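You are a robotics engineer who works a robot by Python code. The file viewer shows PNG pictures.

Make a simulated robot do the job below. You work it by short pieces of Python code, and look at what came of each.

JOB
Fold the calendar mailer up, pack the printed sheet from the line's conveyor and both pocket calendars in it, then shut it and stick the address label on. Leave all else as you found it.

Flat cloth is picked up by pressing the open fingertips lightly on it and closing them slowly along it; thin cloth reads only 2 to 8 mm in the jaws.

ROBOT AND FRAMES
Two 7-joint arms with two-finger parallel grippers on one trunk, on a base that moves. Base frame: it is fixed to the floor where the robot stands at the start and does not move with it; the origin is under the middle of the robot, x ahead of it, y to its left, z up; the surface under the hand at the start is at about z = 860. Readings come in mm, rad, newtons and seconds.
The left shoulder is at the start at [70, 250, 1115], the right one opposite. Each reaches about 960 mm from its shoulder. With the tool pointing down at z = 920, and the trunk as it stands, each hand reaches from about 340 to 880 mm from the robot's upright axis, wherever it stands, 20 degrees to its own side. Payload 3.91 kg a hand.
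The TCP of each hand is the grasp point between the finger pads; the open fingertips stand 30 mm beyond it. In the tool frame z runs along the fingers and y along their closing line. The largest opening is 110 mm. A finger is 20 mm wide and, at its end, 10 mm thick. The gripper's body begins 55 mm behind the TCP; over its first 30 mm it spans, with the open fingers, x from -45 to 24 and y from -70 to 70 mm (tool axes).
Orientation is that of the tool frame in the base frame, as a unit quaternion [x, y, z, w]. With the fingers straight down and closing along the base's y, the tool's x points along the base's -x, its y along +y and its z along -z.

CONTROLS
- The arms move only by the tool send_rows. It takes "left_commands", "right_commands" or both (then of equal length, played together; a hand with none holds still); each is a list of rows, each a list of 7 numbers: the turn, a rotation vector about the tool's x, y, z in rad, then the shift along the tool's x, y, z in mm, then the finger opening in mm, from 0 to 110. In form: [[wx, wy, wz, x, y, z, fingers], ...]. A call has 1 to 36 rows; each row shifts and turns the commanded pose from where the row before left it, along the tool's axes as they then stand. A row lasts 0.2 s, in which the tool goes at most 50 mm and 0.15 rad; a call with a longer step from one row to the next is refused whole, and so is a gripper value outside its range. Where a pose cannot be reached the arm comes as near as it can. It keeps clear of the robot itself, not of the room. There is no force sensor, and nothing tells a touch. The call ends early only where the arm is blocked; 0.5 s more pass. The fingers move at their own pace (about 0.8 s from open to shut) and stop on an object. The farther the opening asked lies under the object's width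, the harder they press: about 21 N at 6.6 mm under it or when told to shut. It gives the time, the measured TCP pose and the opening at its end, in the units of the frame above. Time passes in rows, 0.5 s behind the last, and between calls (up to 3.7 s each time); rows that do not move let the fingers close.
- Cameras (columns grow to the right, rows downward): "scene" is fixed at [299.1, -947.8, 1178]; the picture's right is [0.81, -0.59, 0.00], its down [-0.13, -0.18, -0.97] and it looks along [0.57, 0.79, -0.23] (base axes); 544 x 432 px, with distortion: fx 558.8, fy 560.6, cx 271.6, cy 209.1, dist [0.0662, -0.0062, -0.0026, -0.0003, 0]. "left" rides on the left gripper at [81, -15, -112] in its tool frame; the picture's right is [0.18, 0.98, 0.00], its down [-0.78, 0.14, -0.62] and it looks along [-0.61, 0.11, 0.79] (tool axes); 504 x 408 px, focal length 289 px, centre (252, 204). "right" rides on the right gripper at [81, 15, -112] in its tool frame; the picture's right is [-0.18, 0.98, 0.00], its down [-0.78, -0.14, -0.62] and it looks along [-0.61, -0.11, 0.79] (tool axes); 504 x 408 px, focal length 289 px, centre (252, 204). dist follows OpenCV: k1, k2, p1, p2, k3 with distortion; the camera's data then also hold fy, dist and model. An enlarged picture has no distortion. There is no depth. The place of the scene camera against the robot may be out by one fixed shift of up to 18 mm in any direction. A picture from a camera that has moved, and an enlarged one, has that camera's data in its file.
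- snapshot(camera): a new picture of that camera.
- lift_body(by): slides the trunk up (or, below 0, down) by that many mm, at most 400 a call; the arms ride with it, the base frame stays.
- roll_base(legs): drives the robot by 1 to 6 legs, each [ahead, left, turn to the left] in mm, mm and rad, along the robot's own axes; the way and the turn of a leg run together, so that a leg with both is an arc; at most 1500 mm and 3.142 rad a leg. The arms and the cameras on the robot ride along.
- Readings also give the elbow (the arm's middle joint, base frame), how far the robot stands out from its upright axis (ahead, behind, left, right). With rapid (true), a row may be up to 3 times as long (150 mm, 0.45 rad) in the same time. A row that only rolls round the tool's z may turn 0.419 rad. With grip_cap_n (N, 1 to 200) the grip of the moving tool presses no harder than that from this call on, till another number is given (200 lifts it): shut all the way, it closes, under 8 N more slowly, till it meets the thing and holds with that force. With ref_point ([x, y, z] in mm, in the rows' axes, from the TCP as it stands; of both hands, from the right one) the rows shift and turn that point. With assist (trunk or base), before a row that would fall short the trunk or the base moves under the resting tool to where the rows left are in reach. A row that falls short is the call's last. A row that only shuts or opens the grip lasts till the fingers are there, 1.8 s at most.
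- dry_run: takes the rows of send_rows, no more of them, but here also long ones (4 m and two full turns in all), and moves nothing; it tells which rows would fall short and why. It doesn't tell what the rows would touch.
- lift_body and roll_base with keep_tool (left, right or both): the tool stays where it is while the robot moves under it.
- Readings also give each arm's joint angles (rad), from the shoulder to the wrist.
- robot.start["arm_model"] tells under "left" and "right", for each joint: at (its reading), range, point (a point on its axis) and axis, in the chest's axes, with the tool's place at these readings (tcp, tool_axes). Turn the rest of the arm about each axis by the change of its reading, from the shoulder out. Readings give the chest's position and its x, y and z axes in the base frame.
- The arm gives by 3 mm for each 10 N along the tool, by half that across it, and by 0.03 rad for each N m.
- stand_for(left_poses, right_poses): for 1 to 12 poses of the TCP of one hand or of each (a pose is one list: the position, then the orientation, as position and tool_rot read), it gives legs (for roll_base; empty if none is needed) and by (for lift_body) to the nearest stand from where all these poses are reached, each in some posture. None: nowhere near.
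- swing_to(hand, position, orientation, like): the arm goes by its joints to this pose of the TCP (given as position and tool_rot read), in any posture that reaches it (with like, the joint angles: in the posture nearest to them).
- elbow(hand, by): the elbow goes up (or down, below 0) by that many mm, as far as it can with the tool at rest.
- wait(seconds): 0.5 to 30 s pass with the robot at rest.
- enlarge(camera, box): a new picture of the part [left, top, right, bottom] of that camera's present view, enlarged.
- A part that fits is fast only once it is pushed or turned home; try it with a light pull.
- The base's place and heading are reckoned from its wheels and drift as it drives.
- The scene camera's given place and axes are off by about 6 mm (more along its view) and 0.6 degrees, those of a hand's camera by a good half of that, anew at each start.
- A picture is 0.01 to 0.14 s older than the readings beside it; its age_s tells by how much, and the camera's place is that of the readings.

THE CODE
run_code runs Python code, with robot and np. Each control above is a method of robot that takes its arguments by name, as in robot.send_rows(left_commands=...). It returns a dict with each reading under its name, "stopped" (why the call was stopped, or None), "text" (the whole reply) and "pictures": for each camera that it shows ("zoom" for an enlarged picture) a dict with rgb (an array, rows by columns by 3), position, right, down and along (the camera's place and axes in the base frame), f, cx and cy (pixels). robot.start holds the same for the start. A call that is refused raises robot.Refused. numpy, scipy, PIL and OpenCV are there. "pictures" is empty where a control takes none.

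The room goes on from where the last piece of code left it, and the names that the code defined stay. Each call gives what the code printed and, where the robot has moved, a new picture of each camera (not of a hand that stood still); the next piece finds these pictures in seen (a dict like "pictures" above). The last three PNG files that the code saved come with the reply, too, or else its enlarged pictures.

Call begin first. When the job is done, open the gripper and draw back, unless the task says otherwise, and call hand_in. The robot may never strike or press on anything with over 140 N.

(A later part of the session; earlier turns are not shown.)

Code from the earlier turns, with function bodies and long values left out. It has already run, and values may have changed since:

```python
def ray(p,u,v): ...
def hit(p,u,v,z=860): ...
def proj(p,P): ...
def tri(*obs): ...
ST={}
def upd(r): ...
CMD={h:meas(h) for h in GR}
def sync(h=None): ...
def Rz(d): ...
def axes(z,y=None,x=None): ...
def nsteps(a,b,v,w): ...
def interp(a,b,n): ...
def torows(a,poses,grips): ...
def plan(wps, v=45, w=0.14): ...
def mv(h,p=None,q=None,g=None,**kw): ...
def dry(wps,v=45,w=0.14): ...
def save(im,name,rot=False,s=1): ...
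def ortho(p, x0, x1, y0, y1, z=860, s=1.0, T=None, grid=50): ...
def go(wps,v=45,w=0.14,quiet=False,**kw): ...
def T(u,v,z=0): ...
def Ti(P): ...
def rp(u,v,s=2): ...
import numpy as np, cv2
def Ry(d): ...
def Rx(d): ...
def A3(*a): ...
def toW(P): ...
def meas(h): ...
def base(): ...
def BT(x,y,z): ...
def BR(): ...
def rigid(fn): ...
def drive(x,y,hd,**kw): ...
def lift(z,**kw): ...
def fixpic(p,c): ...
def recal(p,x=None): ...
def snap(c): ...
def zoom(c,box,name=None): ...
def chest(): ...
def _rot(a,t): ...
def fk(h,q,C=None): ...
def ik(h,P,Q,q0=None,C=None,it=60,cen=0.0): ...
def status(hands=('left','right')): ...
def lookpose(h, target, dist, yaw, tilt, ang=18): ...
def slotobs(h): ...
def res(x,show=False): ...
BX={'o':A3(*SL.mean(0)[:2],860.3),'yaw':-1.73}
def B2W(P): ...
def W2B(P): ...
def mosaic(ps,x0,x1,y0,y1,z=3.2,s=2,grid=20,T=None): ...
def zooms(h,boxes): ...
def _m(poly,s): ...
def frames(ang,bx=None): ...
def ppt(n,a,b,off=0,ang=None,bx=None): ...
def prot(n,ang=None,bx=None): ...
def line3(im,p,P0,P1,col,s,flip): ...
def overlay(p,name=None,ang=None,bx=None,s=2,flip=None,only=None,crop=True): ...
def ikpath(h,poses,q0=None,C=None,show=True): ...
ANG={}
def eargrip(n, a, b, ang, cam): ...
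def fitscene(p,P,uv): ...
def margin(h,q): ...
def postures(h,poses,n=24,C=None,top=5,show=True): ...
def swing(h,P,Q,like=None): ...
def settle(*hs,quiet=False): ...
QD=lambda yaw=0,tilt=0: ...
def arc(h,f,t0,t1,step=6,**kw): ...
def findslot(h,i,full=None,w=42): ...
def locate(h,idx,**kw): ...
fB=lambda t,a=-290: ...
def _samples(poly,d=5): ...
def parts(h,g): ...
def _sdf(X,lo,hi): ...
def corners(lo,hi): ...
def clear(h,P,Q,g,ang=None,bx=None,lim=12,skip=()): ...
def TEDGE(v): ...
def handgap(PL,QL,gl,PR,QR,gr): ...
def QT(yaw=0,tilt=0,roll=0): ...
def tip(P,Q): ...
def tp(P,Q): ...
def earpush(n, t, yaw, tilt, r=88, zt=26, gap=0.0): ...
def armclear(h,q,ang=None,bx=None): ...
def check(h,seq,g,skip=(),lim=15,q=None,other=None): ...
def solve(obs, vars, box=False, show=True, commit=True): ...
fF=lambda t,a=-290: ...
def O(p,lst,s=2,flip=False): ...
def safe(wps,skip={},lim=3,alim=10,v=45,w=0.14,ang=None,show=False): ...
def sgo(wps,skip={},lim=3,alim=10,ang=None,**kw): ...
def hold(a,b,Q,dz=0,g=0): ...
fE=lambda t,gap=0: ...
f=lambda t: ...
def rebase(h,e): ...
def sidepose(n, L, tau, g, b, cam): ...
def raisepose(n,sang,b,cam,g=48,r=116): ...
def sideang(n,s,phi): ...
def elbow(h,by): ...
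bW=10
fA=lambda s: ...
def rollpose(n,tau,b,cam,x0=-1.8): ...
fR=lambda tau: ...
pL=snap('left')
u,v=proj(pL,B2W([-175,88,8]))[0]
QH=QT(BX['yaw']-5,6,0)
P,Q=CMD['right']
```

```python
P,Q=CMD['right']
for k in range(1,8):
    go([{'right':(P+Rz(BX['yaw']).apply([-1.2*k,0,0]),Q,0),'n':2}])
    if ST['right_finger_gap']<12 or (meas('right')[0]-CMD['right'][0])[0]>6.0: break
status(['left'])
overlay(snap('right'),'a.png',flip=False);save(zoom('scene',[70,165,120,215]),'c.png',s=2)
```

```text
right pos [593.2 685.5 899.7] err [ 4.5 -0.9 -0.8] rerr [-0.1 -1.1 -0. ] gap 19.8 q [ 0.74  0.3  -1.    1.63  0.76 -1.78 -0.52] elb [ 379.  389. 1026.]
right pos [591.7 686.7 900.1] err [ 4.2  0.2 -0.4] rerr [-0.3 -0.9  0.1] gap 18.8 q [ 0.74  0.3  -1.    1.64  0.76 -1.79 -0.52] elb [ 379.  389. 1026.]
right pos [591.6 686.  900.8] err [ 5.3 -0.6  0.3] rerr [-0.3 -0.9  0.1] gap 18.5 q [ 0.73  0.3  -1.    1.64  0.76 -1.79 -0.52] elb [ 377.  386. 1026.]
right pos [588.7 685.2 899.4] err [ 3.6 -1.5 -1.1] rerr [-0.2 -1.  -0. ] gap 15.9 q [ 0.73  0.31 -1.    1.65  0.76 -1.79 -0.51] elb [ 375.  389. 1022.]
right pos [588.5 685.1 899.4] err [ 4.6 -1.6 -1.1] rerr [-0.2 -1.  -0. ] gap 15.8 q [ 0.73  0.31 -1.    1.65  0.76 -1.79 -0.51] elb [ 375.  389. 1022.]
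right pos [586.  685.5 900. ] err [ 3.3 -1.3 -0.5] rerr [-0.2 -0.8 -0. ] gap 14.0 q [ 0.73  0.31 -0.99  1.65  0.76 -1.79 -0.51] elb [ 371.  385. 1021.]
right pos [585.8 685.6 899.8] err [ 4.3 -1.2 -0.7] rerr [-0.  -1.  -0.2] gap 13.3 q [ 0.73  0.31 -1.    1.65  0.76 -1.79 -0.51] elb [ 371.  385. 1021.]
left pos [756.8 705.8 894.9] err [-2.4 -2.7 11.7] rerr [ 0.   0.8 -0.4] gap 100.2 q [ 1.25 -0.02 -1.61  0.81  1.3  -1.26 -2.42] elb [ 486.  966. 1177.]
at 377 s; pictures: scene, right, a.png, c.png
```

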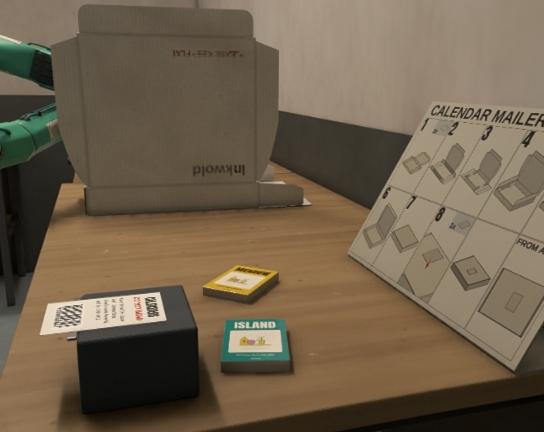

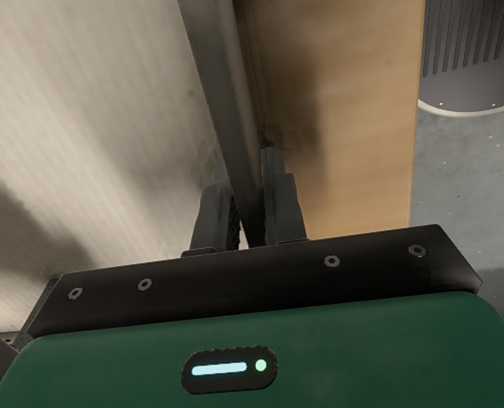

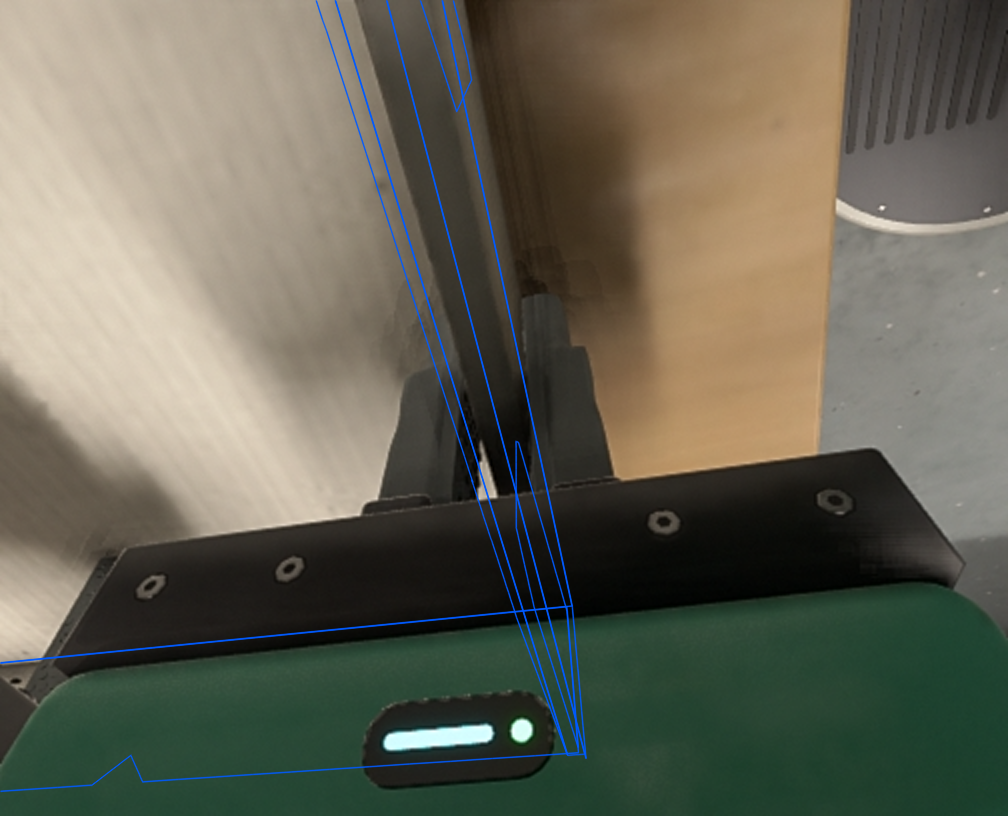

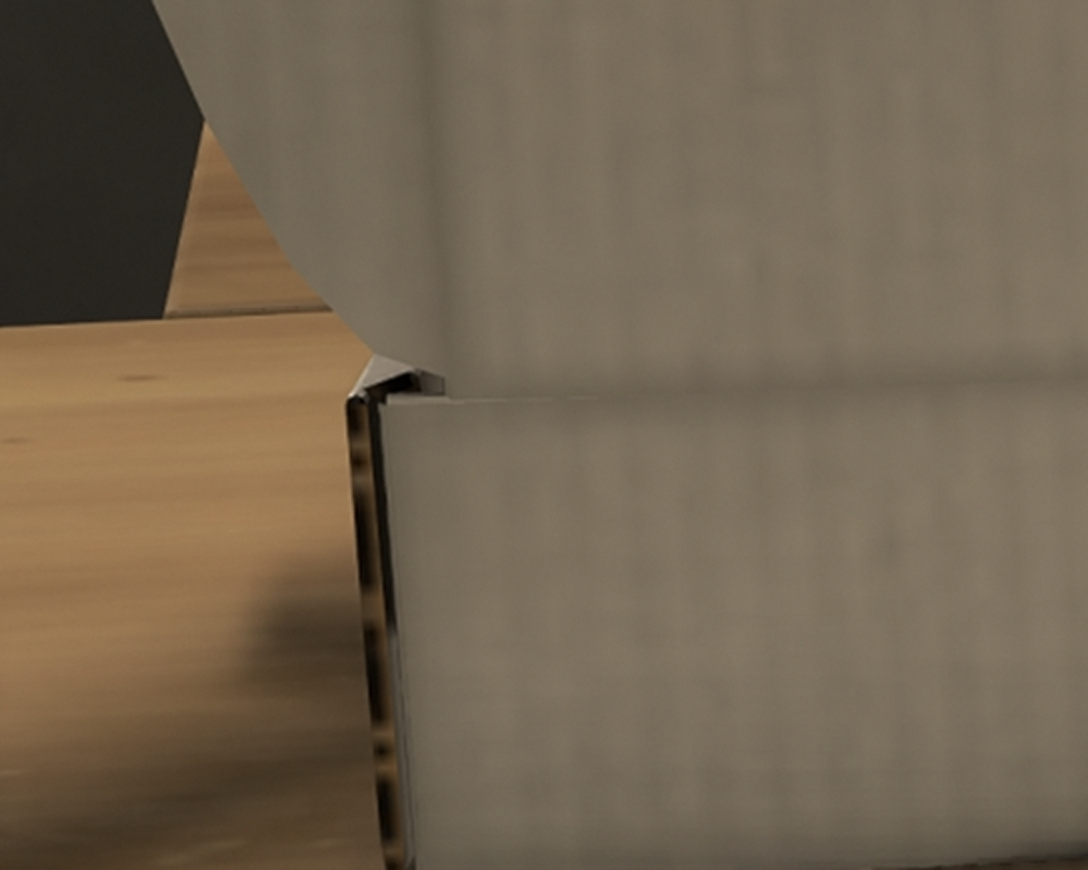

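```python
P,Q=CMD['right']
for k in range(1,7):
    go([{'right':(P+Rz(BX['yaw']).apply([-1.0*k,0,0]),Q,0),'n':2}])
    if ST['right_finger_gap']<9.2 or (meas('right')[0]-CMD['right'][0])[0]>6.0: break
status(['left'])
overlay(snap('right'),'a.png',flip=False);save(zoom('scene',[70,165,120,215]),'c.png',s=2)
```

```text
right pos [584.7 685.2 901.5] err [ 4.2 -1.7  1. ] rerr [-0.  -1.  -0.2] gap 11.9 q [ 0.72  0.31 -1.    1.66  0.76 -1.79 -0.5 ] elb [ 375.  386. 1020.]
right pos [583.9 685.6 900.4] err [ 4.4 -1.4 -0.1] rerr [ 0.  -0.7 -0.3] gap 9.5 q [ 0.72  0.31 -0.99  1.66  0.76 -1.8  -0.5 ] elb [ 375.  386. 1020.]
right pos [582.  685.6 900.5] err [ 3.5 -1.4  0. ] rerr [-0.1 -0.1 -0.4] gap 9.1 q [ 0.72  0.31 -0.99  1.66  0.77 -1.8  -0.5 ] elb [ 373.  385. 1020.]
left pos [757.  704.3 894.9] err [-2.2 -4.2 11.7] rerr [ 0.1  0.8 -0.2] gap 99.1 q [ 1.25 -0.02 -1.61  0.81  1.3  -1.26 -2.42] elb [ 486.  966. 1177.]
at 379 s; pictures: scene, right, a.png, c.png
```

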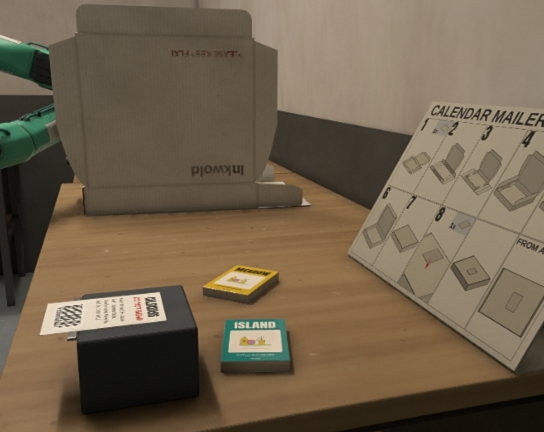

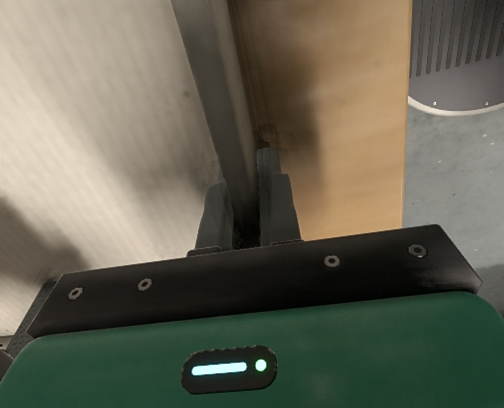

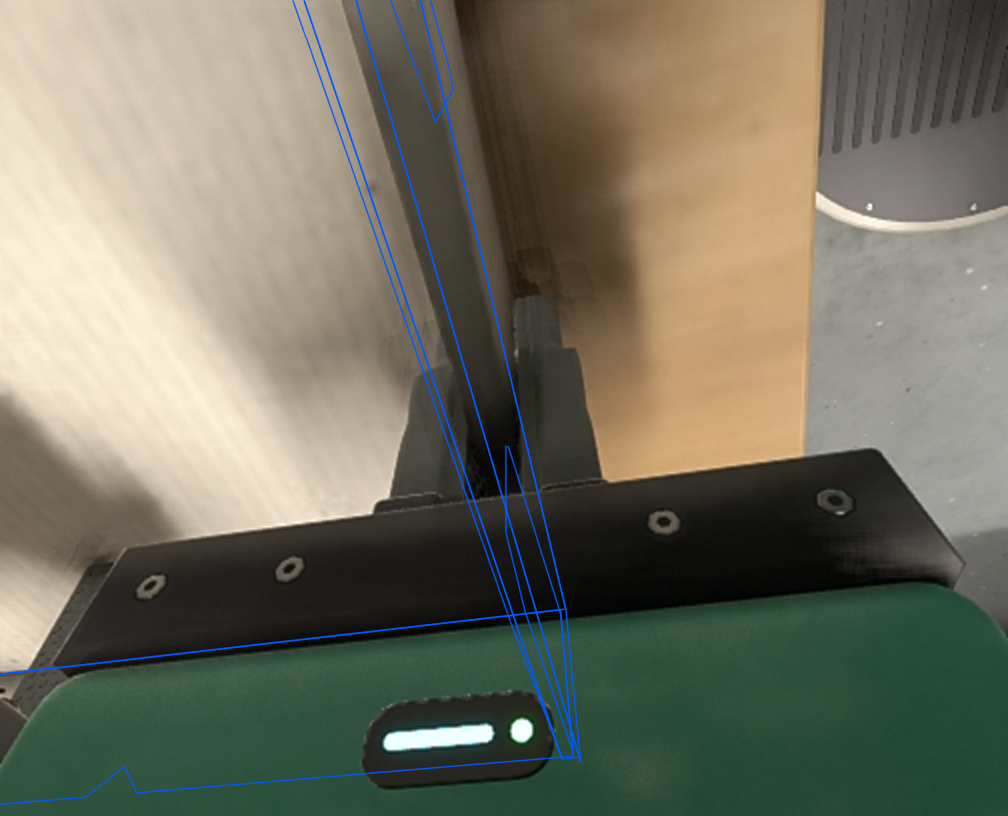

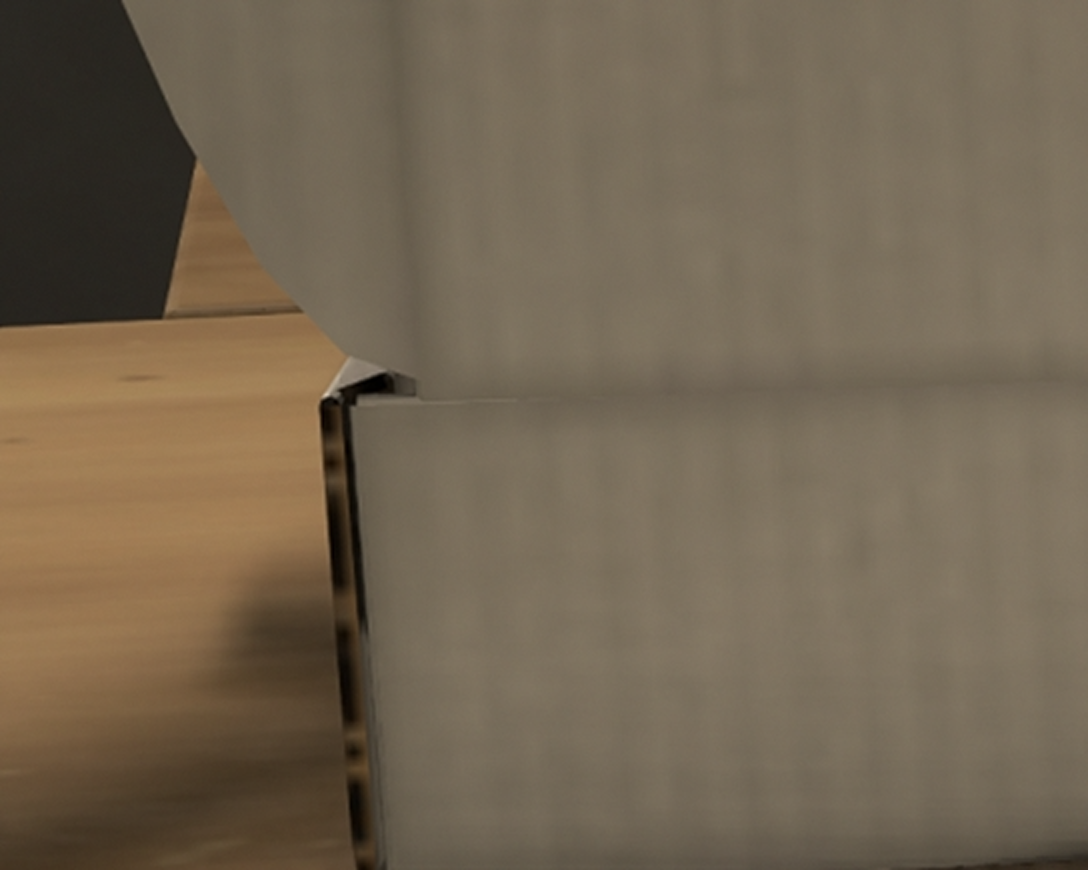

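```python
P,Q=CMD['right']
go([{'right':(P+[0,0,-4],Q,0),'v':1.5}])
save(zoom('scene',[70,165,120,215]),'a.png',s=2)
go([{'right':(P+[4.5,-1,-4],Q,0),'v':1.5}])
go([{'right':(P+[5,-1,-1],Q,9),'n':3}])
status(['left'])
save(zoom('scene',[70,165,120,215]),'c.png',s=2)
```

```text
right pos [582.  685.6 900.5] err [ 3.5 -1.4  4. ] rerr [-0.1 -0.1 -0.4] gap 9.1 q [ 0.72  0.31 -0.99  1.65  0.77 -1.8  -0.5 ] elb [ 373.  385. 1020.]
right pos [582.  685.6 900.4] err [-1.  -0.4  3.9] rerr [ 0.  -0.  -0.4] gap 9.1 q [ 0.72  0.31 -0.99  1.65  0.77 -1.8  -0.5 ] elb [ 373.  388. 1021.]
right pos [583.9 685.  897.9] err [ 0.4 -1.  -1.6] rerr [-0.   0.3 -0.3] gap 9.7 q [ 0.72  0.31 -0.99  1.64  0.77 -1.8  -0.51] elb [ 373.  388. 1020.]
left pos [757.2 704.3 894.9] err [-2.  -4.1 11.7] rerr [ 0.   0.7 -0.4] gap 99.2 q [ 1.25 -0.02 -1.61  0.8   1.3  -1.26 -2.42] elb [ 486.  963. 1178.]
at 381 s; pictures: scene, a.png, c.png
```

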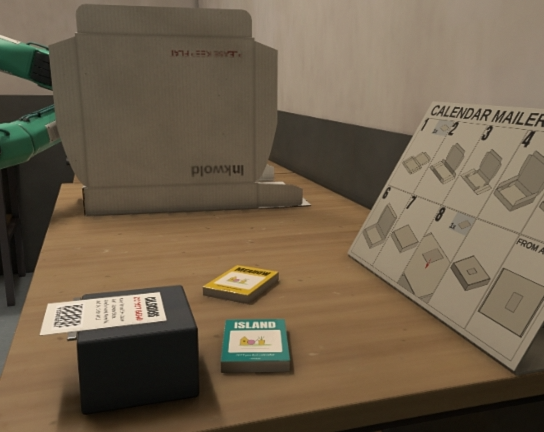

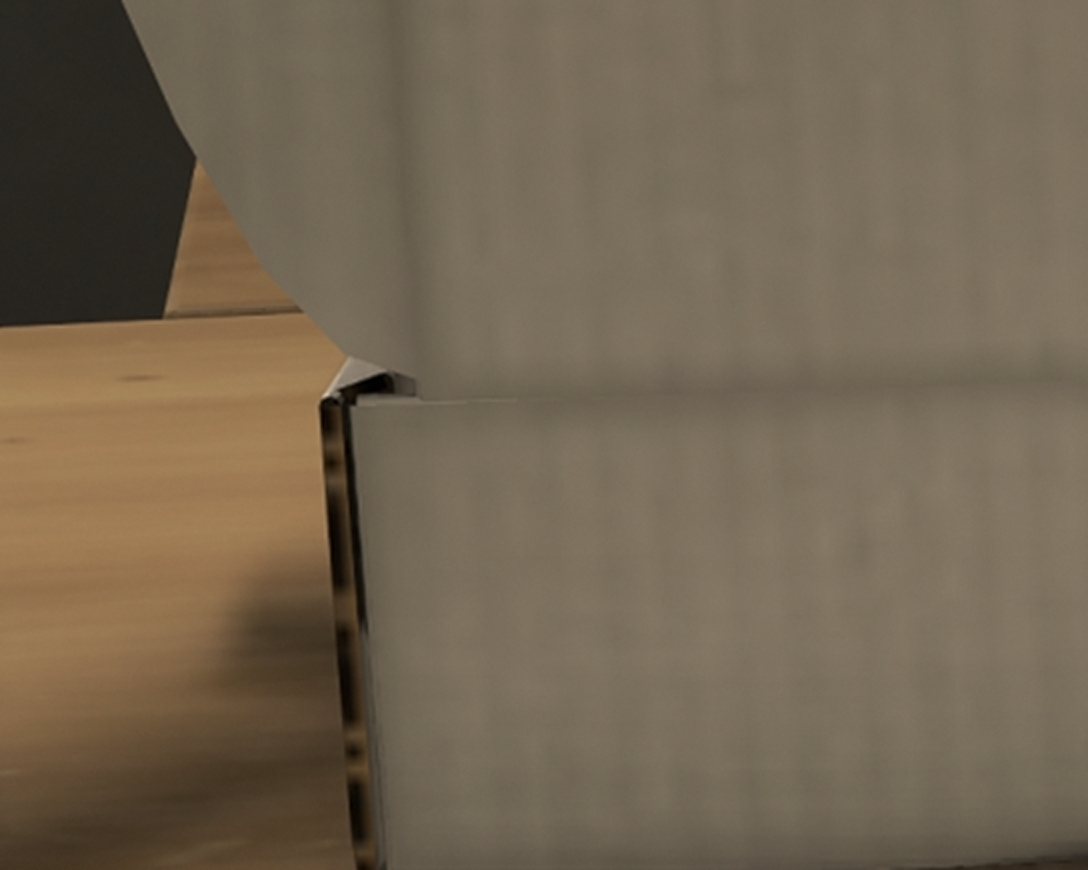

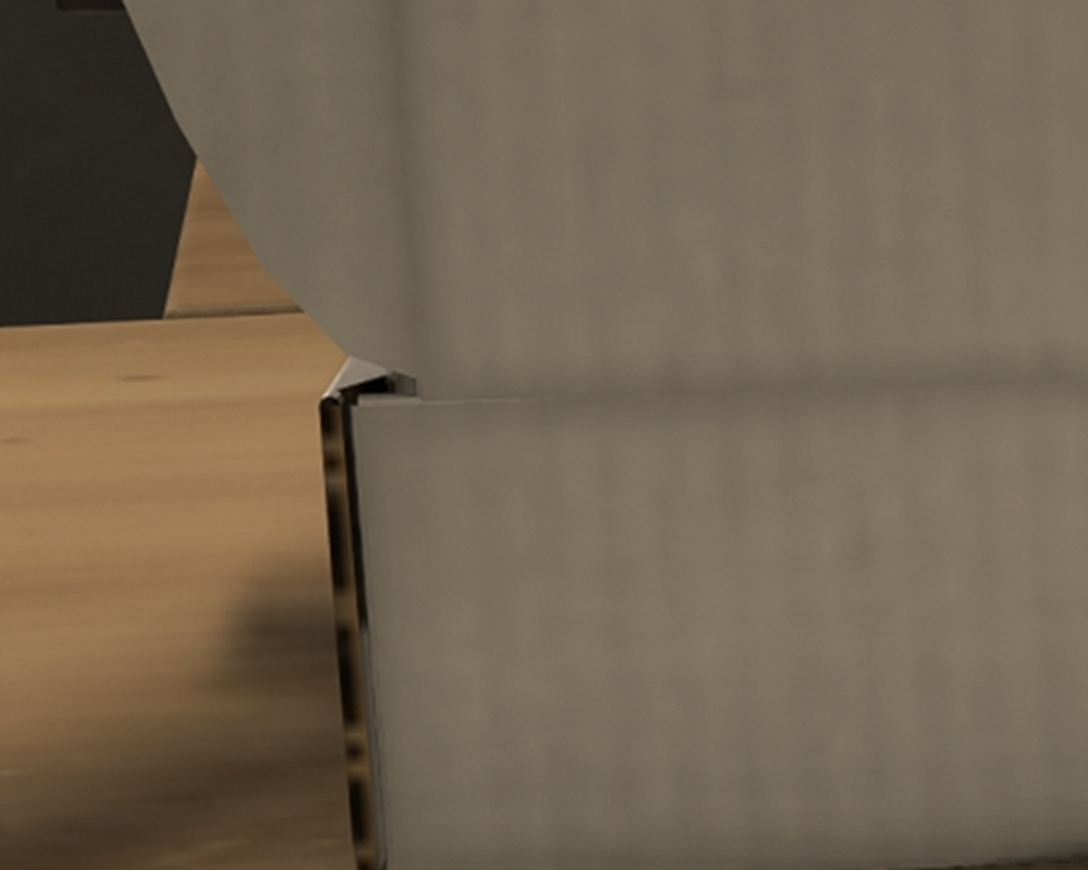

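```python
BX['o']=BX['o']+[-5,-1,0];ANG.update(tn=65,**{'in':115})
go([{'left':(CMD['left'][0]+[-2,-4,10],None),'v':5},{'left':(CMD['left'][0]+[-2,-4,35],None),'v':10}],quiet=True)
sgo([{'left':tp(B2W([-45,95,120]),QT(BX['yaw']-5,0))+(110,),'v':30}])
pL=snap('left');overlay(pL,'a.png',flip=False)
u,v=proj(pL,B2W([-190,88,5]))[0];print(u,v)
save(zoom('left',[u-42,v-34,u+42,v+34]),'b.png',s=2)
```

```text
left pos [ 738.1  761.9 1010.8] err [ 0.7 -1.3  0.5] rerr [-0.1  0.1 -0.3] gap 110.2 q [ 1.39  0.19 -1.53  1.12  1.41 -1.5  -2.36] elb [ 499. 1046. 1236.]
248.6535777633858 221.3469885636939
at 384 s; pictures: scene, left, a.png, b.png
```

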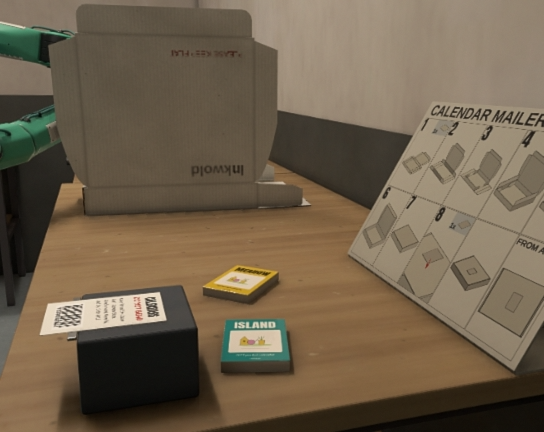

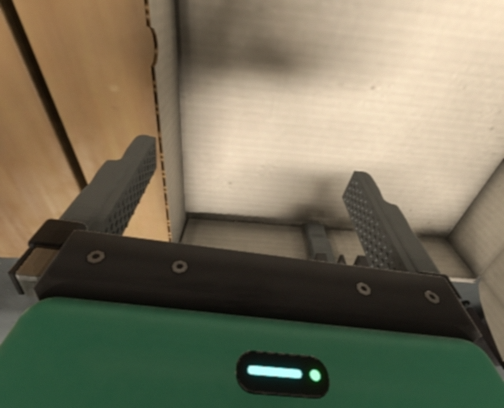

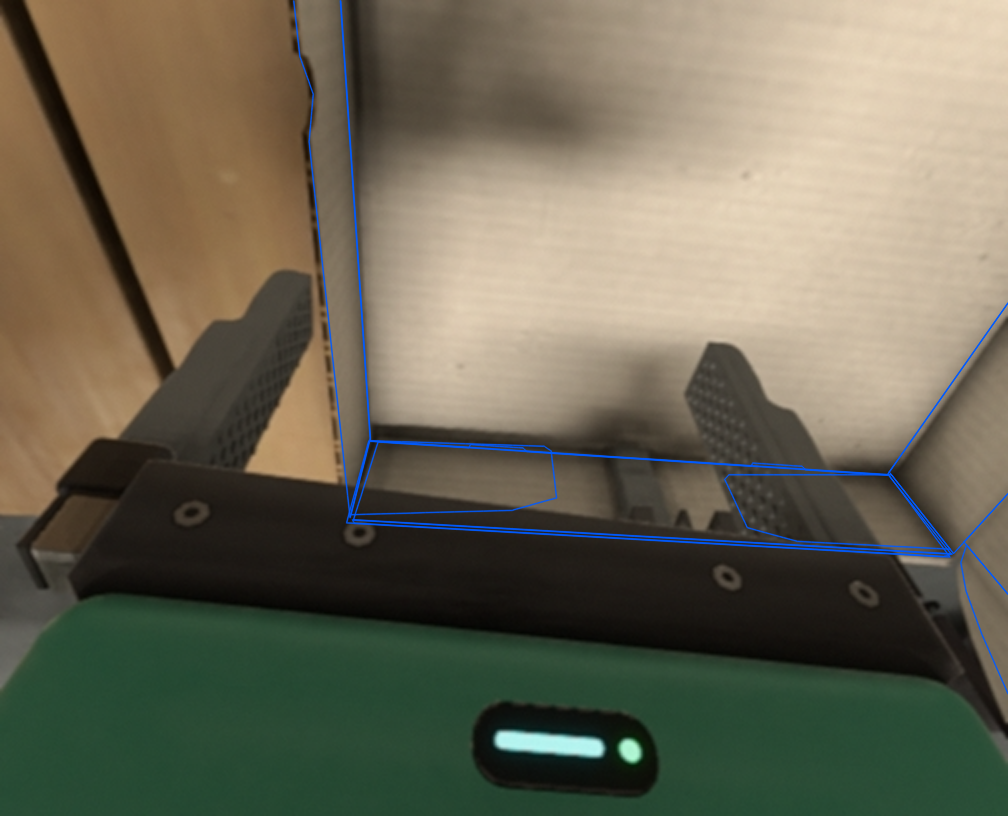

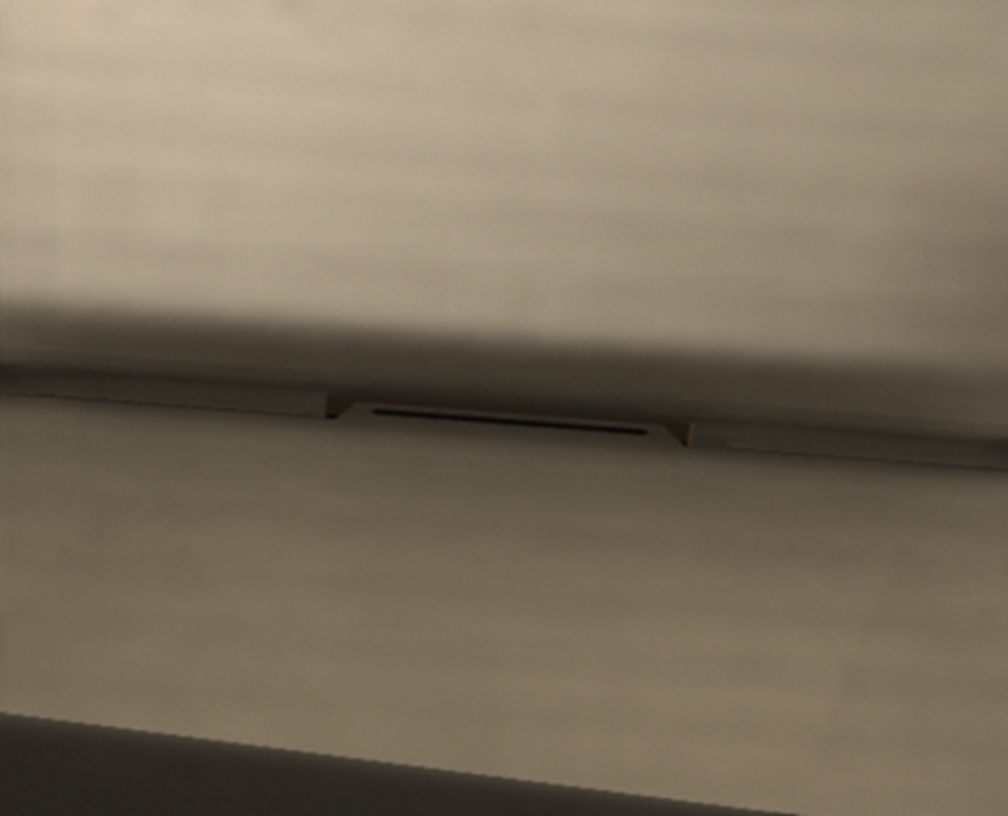

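```python
QP=QT(BX['yaw']-15,10)
topp=lambda z:hold(-193,130,QP,z-3,0)
print(handgap(*topp(60),*CMD['right'],10))
sgo([{'left':topp(125),'v':30},{'left':topp(76),'v':15}])
for z in(70,67,64,61,58):
    go([{'left':topp(z),'v':2}])
save(zoom('scene',[70,165,120,215]),'c.png',s=2);overlay(snap('left'),'a.png',flip=False);status()
```

```text
(10.3, 'body:lump')
UNSAFE (2, 'hands', (3.7, 'body:wrist'))
UNSAFE (3, 'hands', (5.1, 'body:wrist'))
UNSAFE (4, 'hands', (8.2, 'body:wrist'))
Traceback (most recent call last):
  File "code71", line 4, in <module>
    sgo([{'left':topp(125),'v':30},{'left':topp(76),'v':15}])
    ~~~^^^^^^^^^^^^^^^^^^^^^^^^^^^^^^^^^^^^^^^^^^^^^^^^^^^^^^
  File "code50", line 16, in sgo
    if not safe(wps,skip,lim,alim,kw.get('v',45),kw.get('w',0.14),ang): raise RuntimeError('unsafe')
                                                                        ^^^^^^^^^^^^^^^^^^^^^^^^^^^^
RuntimeError: unsafe
at 384 s; pictures: none, as the robot has not moved
```

```python
QP=Rz(BX['yaw'])*Rx(-15)*QT(0,5)
print(handgap(*topp(60),*CMD['right'],10))
sgo([{'left':tp(B2W([-60,135,125]),QP)+(0,),'v':30},{'left':topp(115),'v':30},{'left':topp(76),'v':15}])
for z in(70,67,64,61,58):
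    go([{'left':topp(z),'v':2}])
save(zoom('scene',[70,165,120,215]),'c.png',s=2);overlay(snap('left'),'a.png',flip=False);status()
```

```text
(35.7, 'body:lump')
left pos [590.3 813.  969.8] err [ 0.9 -1.3  1.2] rerr [ 0.3  0.1 -0. ] gap 0.0 q [ 1.21  0.6  -1.51  1.82  1.27 -1.24 -1.98] elb [ 424. 1202. 1184.]
left pos [588.5 814.4 963.3] err [-0.9  0.   0.7] rerr [ 0.3  0.1 -0. ] gap 0.0 q [ 1.2   0.6  -1.51  1.82  1.26 -1.23 -1.98] elb [ 424. 1202. 1181.]
left pos [588.8 814.1 959.9] err [-0.7 -0.3  0.3] rerr [ 0.3  0.1 -0. ] gap 0.0 q [ 1.2   0.6  -1.51  1.81  1.26 -1.23 -1.98] elb [ 422. 1202. 1180.]
left pos [589.2 813.1 957.8] err [-0.2 -1.3  1.2] rerr [ 0.3  0.1 -0. ] gap 0.0 q [ 1.2   0.6  -1.51  1.81  1.25 -1.22 -1.98] elb [ 423. 1200. 1179.]
left pos [588.7 813.1 956.8] err [-0.7 -1.3  3.2] rerr [ 0.3  0.1 -0. ] gap 0.0 q [ 1.19  0.6  -1.51  1.81  1.25 -1.22 -1.98] elb [ 426. 1200. 1180.]
left pos [591.  814.2 957. ] err [ 1.5 -0.1  6.4] rerr [ 0.1 -0.1 -0.1] gap 0.0 q [ 1.19  0.6  -1.51  1.8   1.25 -1.22 -1.99] elb [ 424. 1204. 1178.]
left pos [591.  814.2 957. ] err [ 1.5 -0.1  6.4] rerr [ 0.1 -0.1 -0.1] gap 0.0 q [ 1.19  0.6  -1.51  1.8   1.25 -1.22 -1.99] elb [ 424. 1204. 1178.]
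right pos [582.  685.7 897.8] err [-1.5 -0.3 -1.7] rerr [-0.1  0.2 -0.2] gap 9.8 q [ 0.72  0.31 -0.99  1.65  0.77 -1.8  -0.5 ] elb [ 371.  385. 1021.]
at 391 s; pictures: scene, left, c.png, a.png
```

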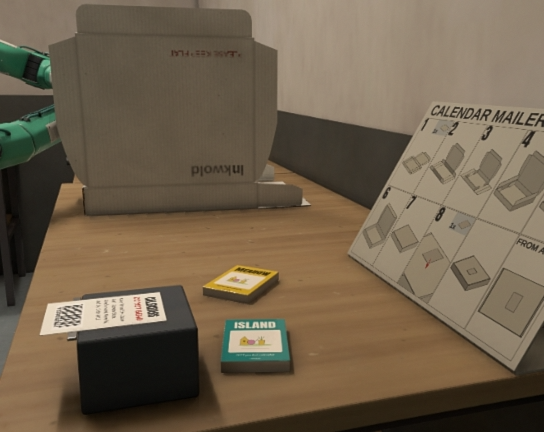

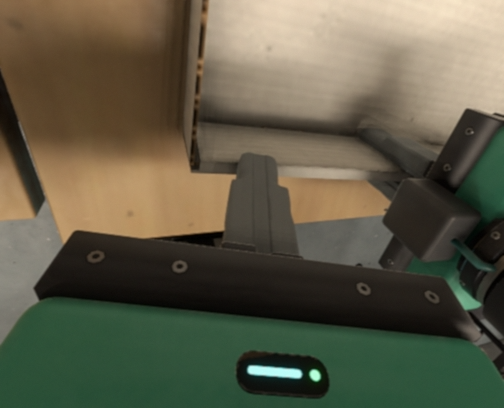

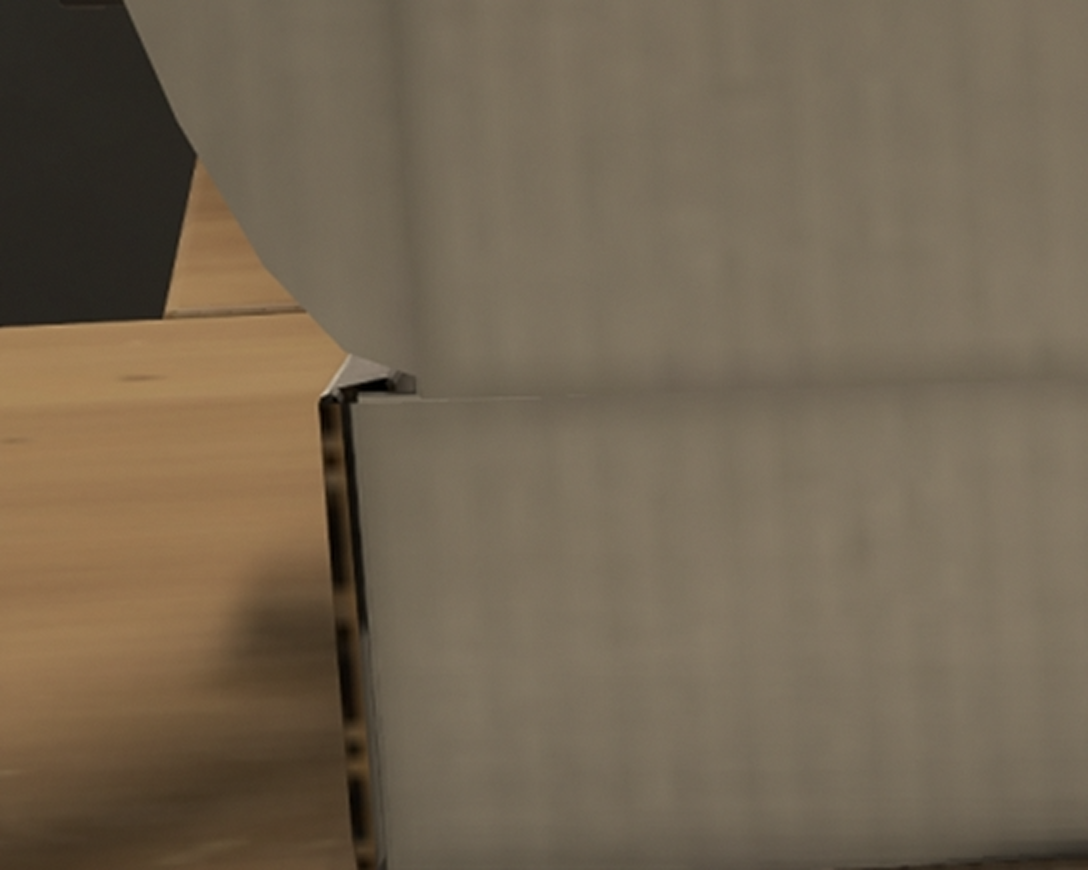

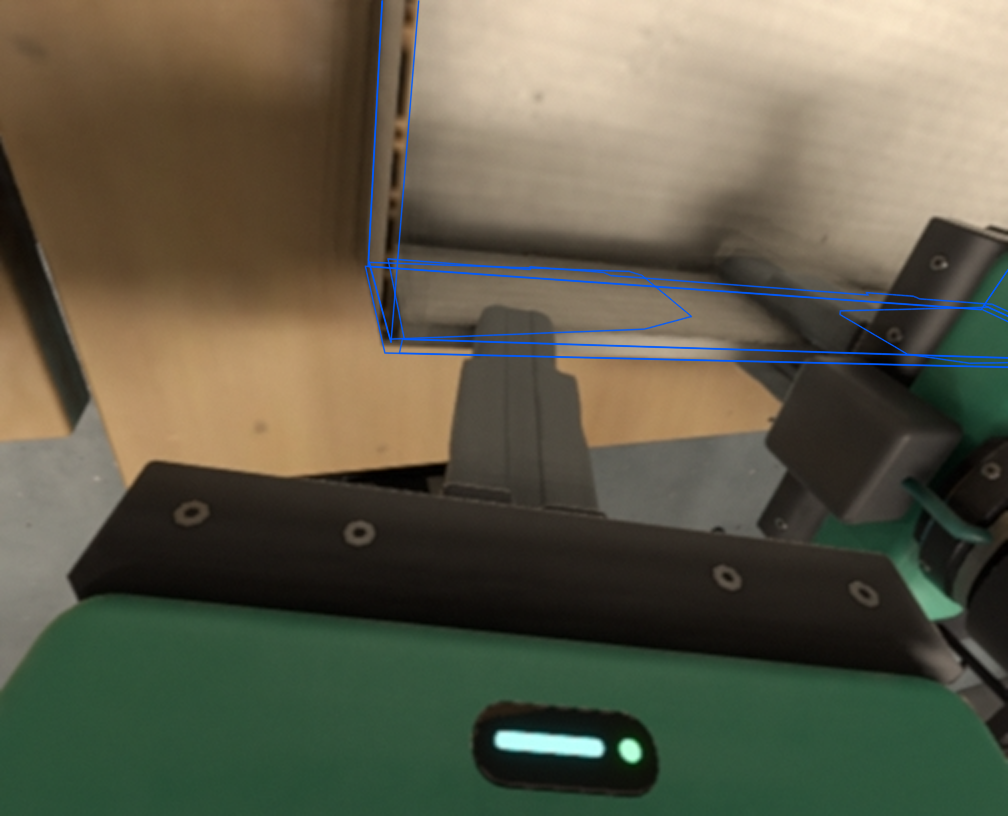

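```python
def tabzoom(h,a,b,w=42):
    p=snap(h);u,v=proj(p,B2W([a,b,5]))[0];return zoom(h,[u-w,v-w*.81,u+w,v+w*.81])['rgb']
ims=[tabzoom('left',-190,88)];ims2=[zoom('scene',[70,165,120,215])['rgb'][120:320,100:300]]
for z in(55,52):
    go([{'left':topp(z),'v':1.5}]);ims.append(tabzoom('left',-190,88));ims2.append(zoom('scene',[70,165,120,215])['rgb'][120:320,100:300])
save(np.vstack([i[120:300] for i in ims]),'a.png',s=2);save(np.hstack(ims2),'b.png',s=2);status()
```

```text
left pos [590.8 814.2 956.8] err [ 1.3 -0.2  9.2] rerr [ 0.1 -0.3 -0.1] gap 0.0 q [ 1.21  0.6  -1.53  1.81  1.25 -1.2  -1.98] elb [ 425. 1202. 1182.]
left pos [591.1 814.3 956.7] err [ 1.6 -0.1 12.1] rerr [-0.  -0.4 -0.1] gap 0.0 q [ 1.21  0.6  -1.53  1.8   1.26 -1.2  -1.98] elb [ 425. 1202. 1182.]
left pos [591.1 814.3 956.7] err [ 1.6 -0.1 12.1] rerr [-0.  -0.4 -0.1] gap 0.0 q [ 1.21  0.6  -1.53  1.8   1.26 -1.2  -1.98] elb [ 425. 1202. 1182.]
right pos [582.  685.7 897.8] err [-1.5 -0.3 -1.7] rerr [-0.   0.3 -0.2] gap 9.9 q [ 0.72  0.31 -0.99  1.65  0.77 -1.8  -0.51] elb [ 375.  388. 1021.]
at 392 s; pictures: scene, a.png, b.png
```

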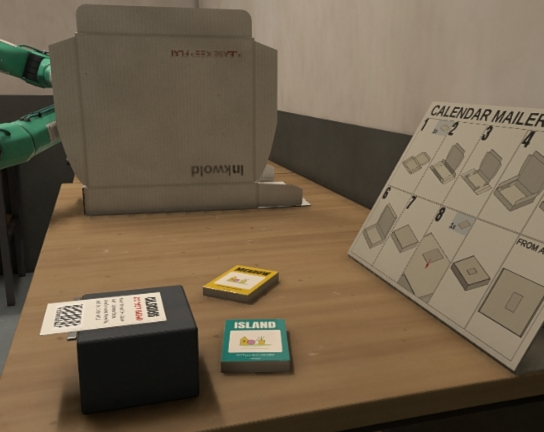

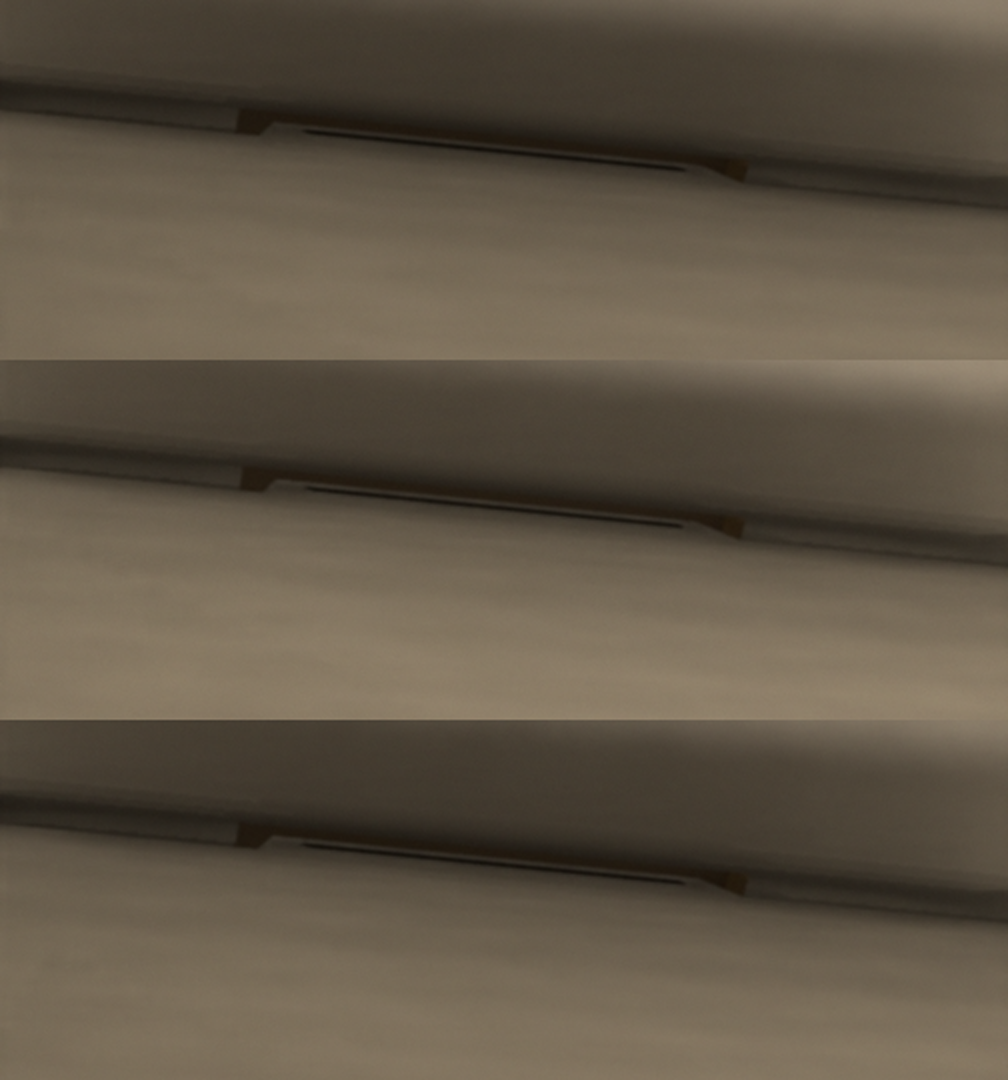

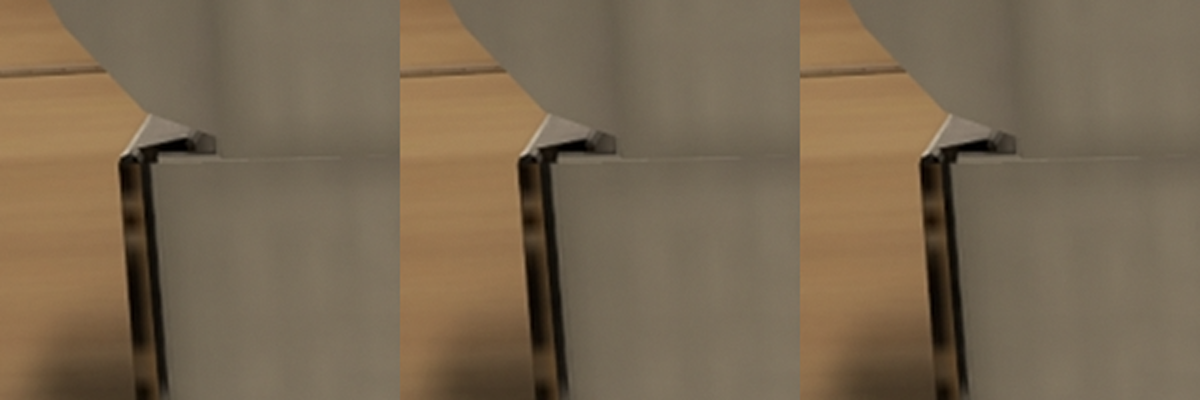

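```python
ims=[];ims2=[]
def rec():
    ims.append(tabzoom('left',-190,88));ims2.append(zoom('scene',[70,165,120,215])['rgb'][120:320,100:300])
go([{'right':(None,None,13),'n':3}]);go([{'right':(None,None,20),'n':3}]);rec();status(['left'])
go([{'left':topp(61),'v':2}]);rec()
go([{'left':topp(70),'v':1.5}]);rec()
save(np.vstack([i[120:300] for i in ims]),'a.png',s=2);save(np.hstack(ims2),'b.png',s=2);status()
```

```text
right pos [583.3 686.  898.2] err [-0.2 -0.  -1.3] rerr [-0.1  0.4 -0.2] gap 12.9 q [ 0.72  0.31 -0.99  1.64  0.77 -1.8  -0.51] elb [ 374.  387. 1021.]
right pos [583.7 685.6 899.2] err [ 0.2 -0.4 -0.3] rerr [-0.1  0.4 -0.2] gap 19.9 q [ 0.73  0.31 -0.99  1.64  0.77 -1.8  -0.51] elb [ 375.  387. 1021.]
left pos [591.4 814.2 956.6] err [ 1.9 -0.2 12. ] rerr [ 0.  -0.6 -0.1] gap 0.0 q [ 1.2   0.6  -1.53  1.8   1.25 -1.2  -1.98] elb [ 425. 1202. 1182.]
left pos [589.6 813.3 956.9] err [ 0.1 -1.1  3.3] rerr [ 0.2 -0.1  0. ] gap 0.0 q [ 1.21  0.6  -1.53  1.81  1.26 -1.21 -1.98] elb [ 425. 1200. 1181.]
left pos [589.6 813.3 962.6] err [ 0.1 -1.1  0. ] rerr [ 0.2 -0.1 -0. ] gap 0.0 q [ 1.22  0.6  -1.52  1.82  1.27 -1.22 -1.98] elb [ 426. 1200. 1183.]
left pos [589.6 813.3 962.6] err [ 0.1 -1.1  0. ] rerr [ 0.2 -0.1 -0. ] gap 0.0 q [ 1.22  0.6  -1.52  1.82  1.27 -1.22 -1.98] elb [ 426. 1200. 1183.]
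right pos [583.3 686.  898.1] err [-0.2 -0.  -1.4] rerr [-0.1  0.4 -0.2] gap 19.9 q [ 0.72  0.31 -0.99  1.65  0.77 -1.8  -0.5 ] elb [ 374.  388. 1019.]
at 397 s; pictures: scene, right, left, a.png, b.png
```

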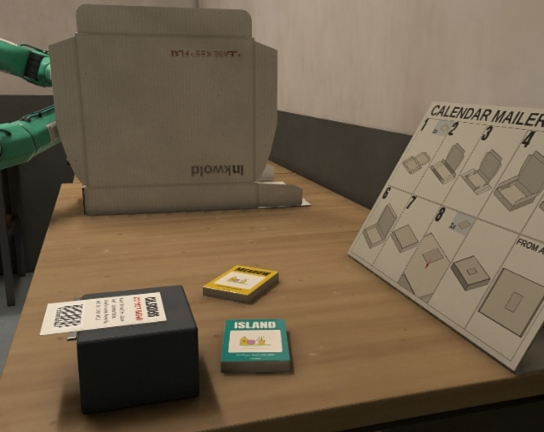

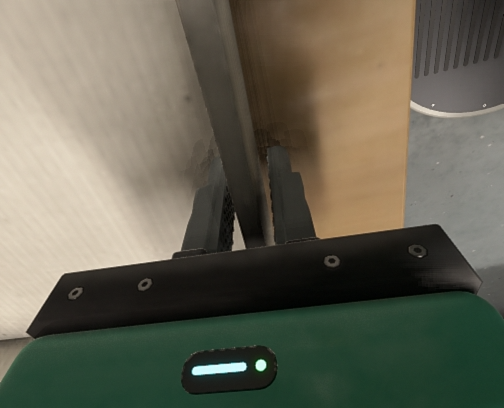

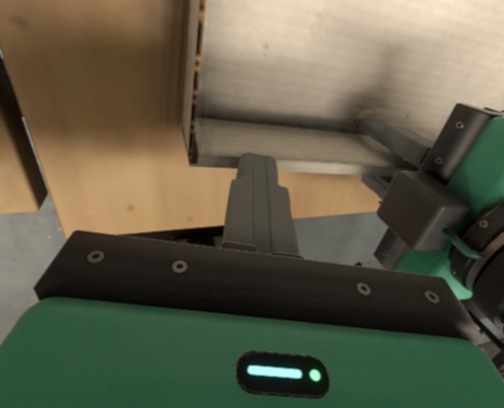

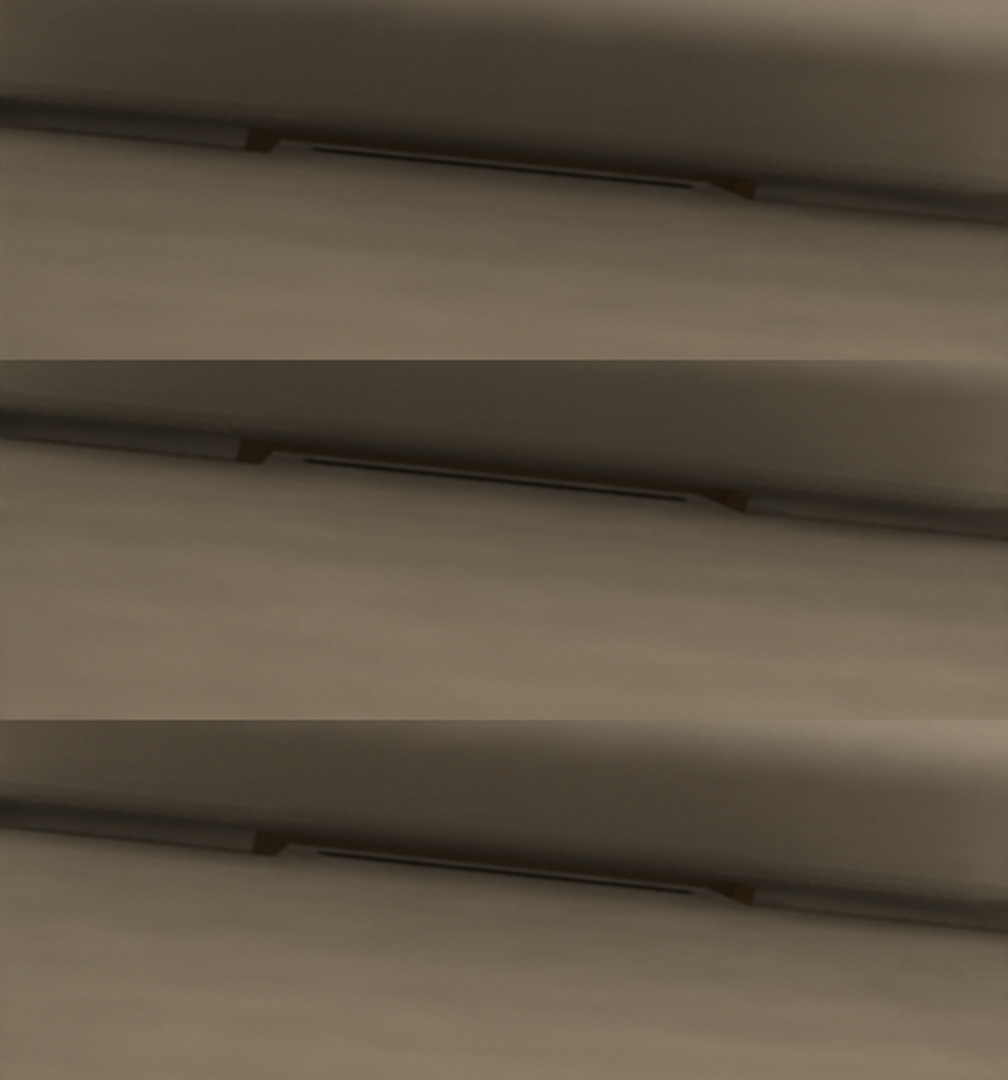

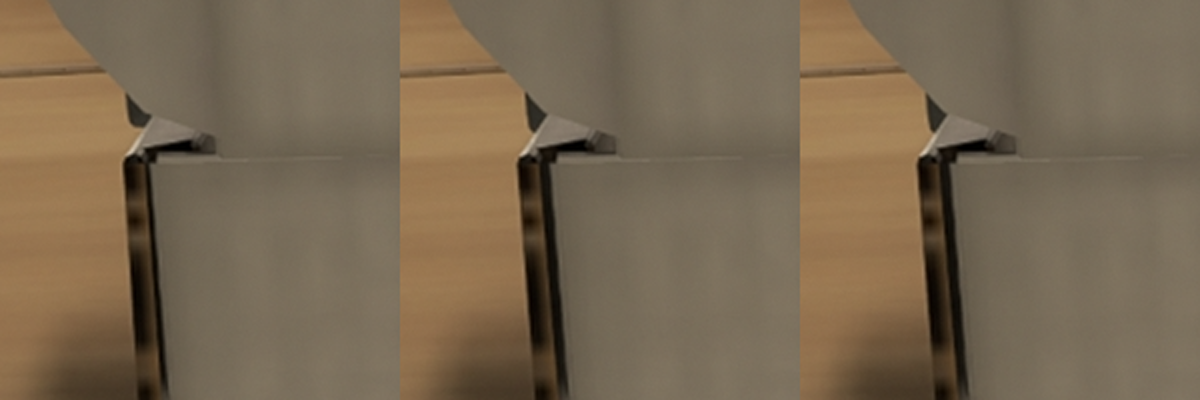

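```python
ANG.update(sn=89.5,tn=80,**{'in':100},efn=90,ebn=90,front=90,back=89)
go([{'left':topp(130),'v':30},{'left':([520,900,1150],QT(-20,25),110)}])
pL=snap('left');overlay(pL,'a.png',flip=False)
ps=snap('scene');overlay(ps,'b.png');
```

```text
left pos [ 519.7  897.8 1150.9] err [-0.3 -2.2  0.9] rerr [-0.   0.1  0.1] gap 109.8 q [ 1.51  0.88 -1.43  2.34  1.22 -1.46 -2.04] elb [ 372. 1288. 1291.]
at 400 s; pictures: scene, left, a.png, b.png
```

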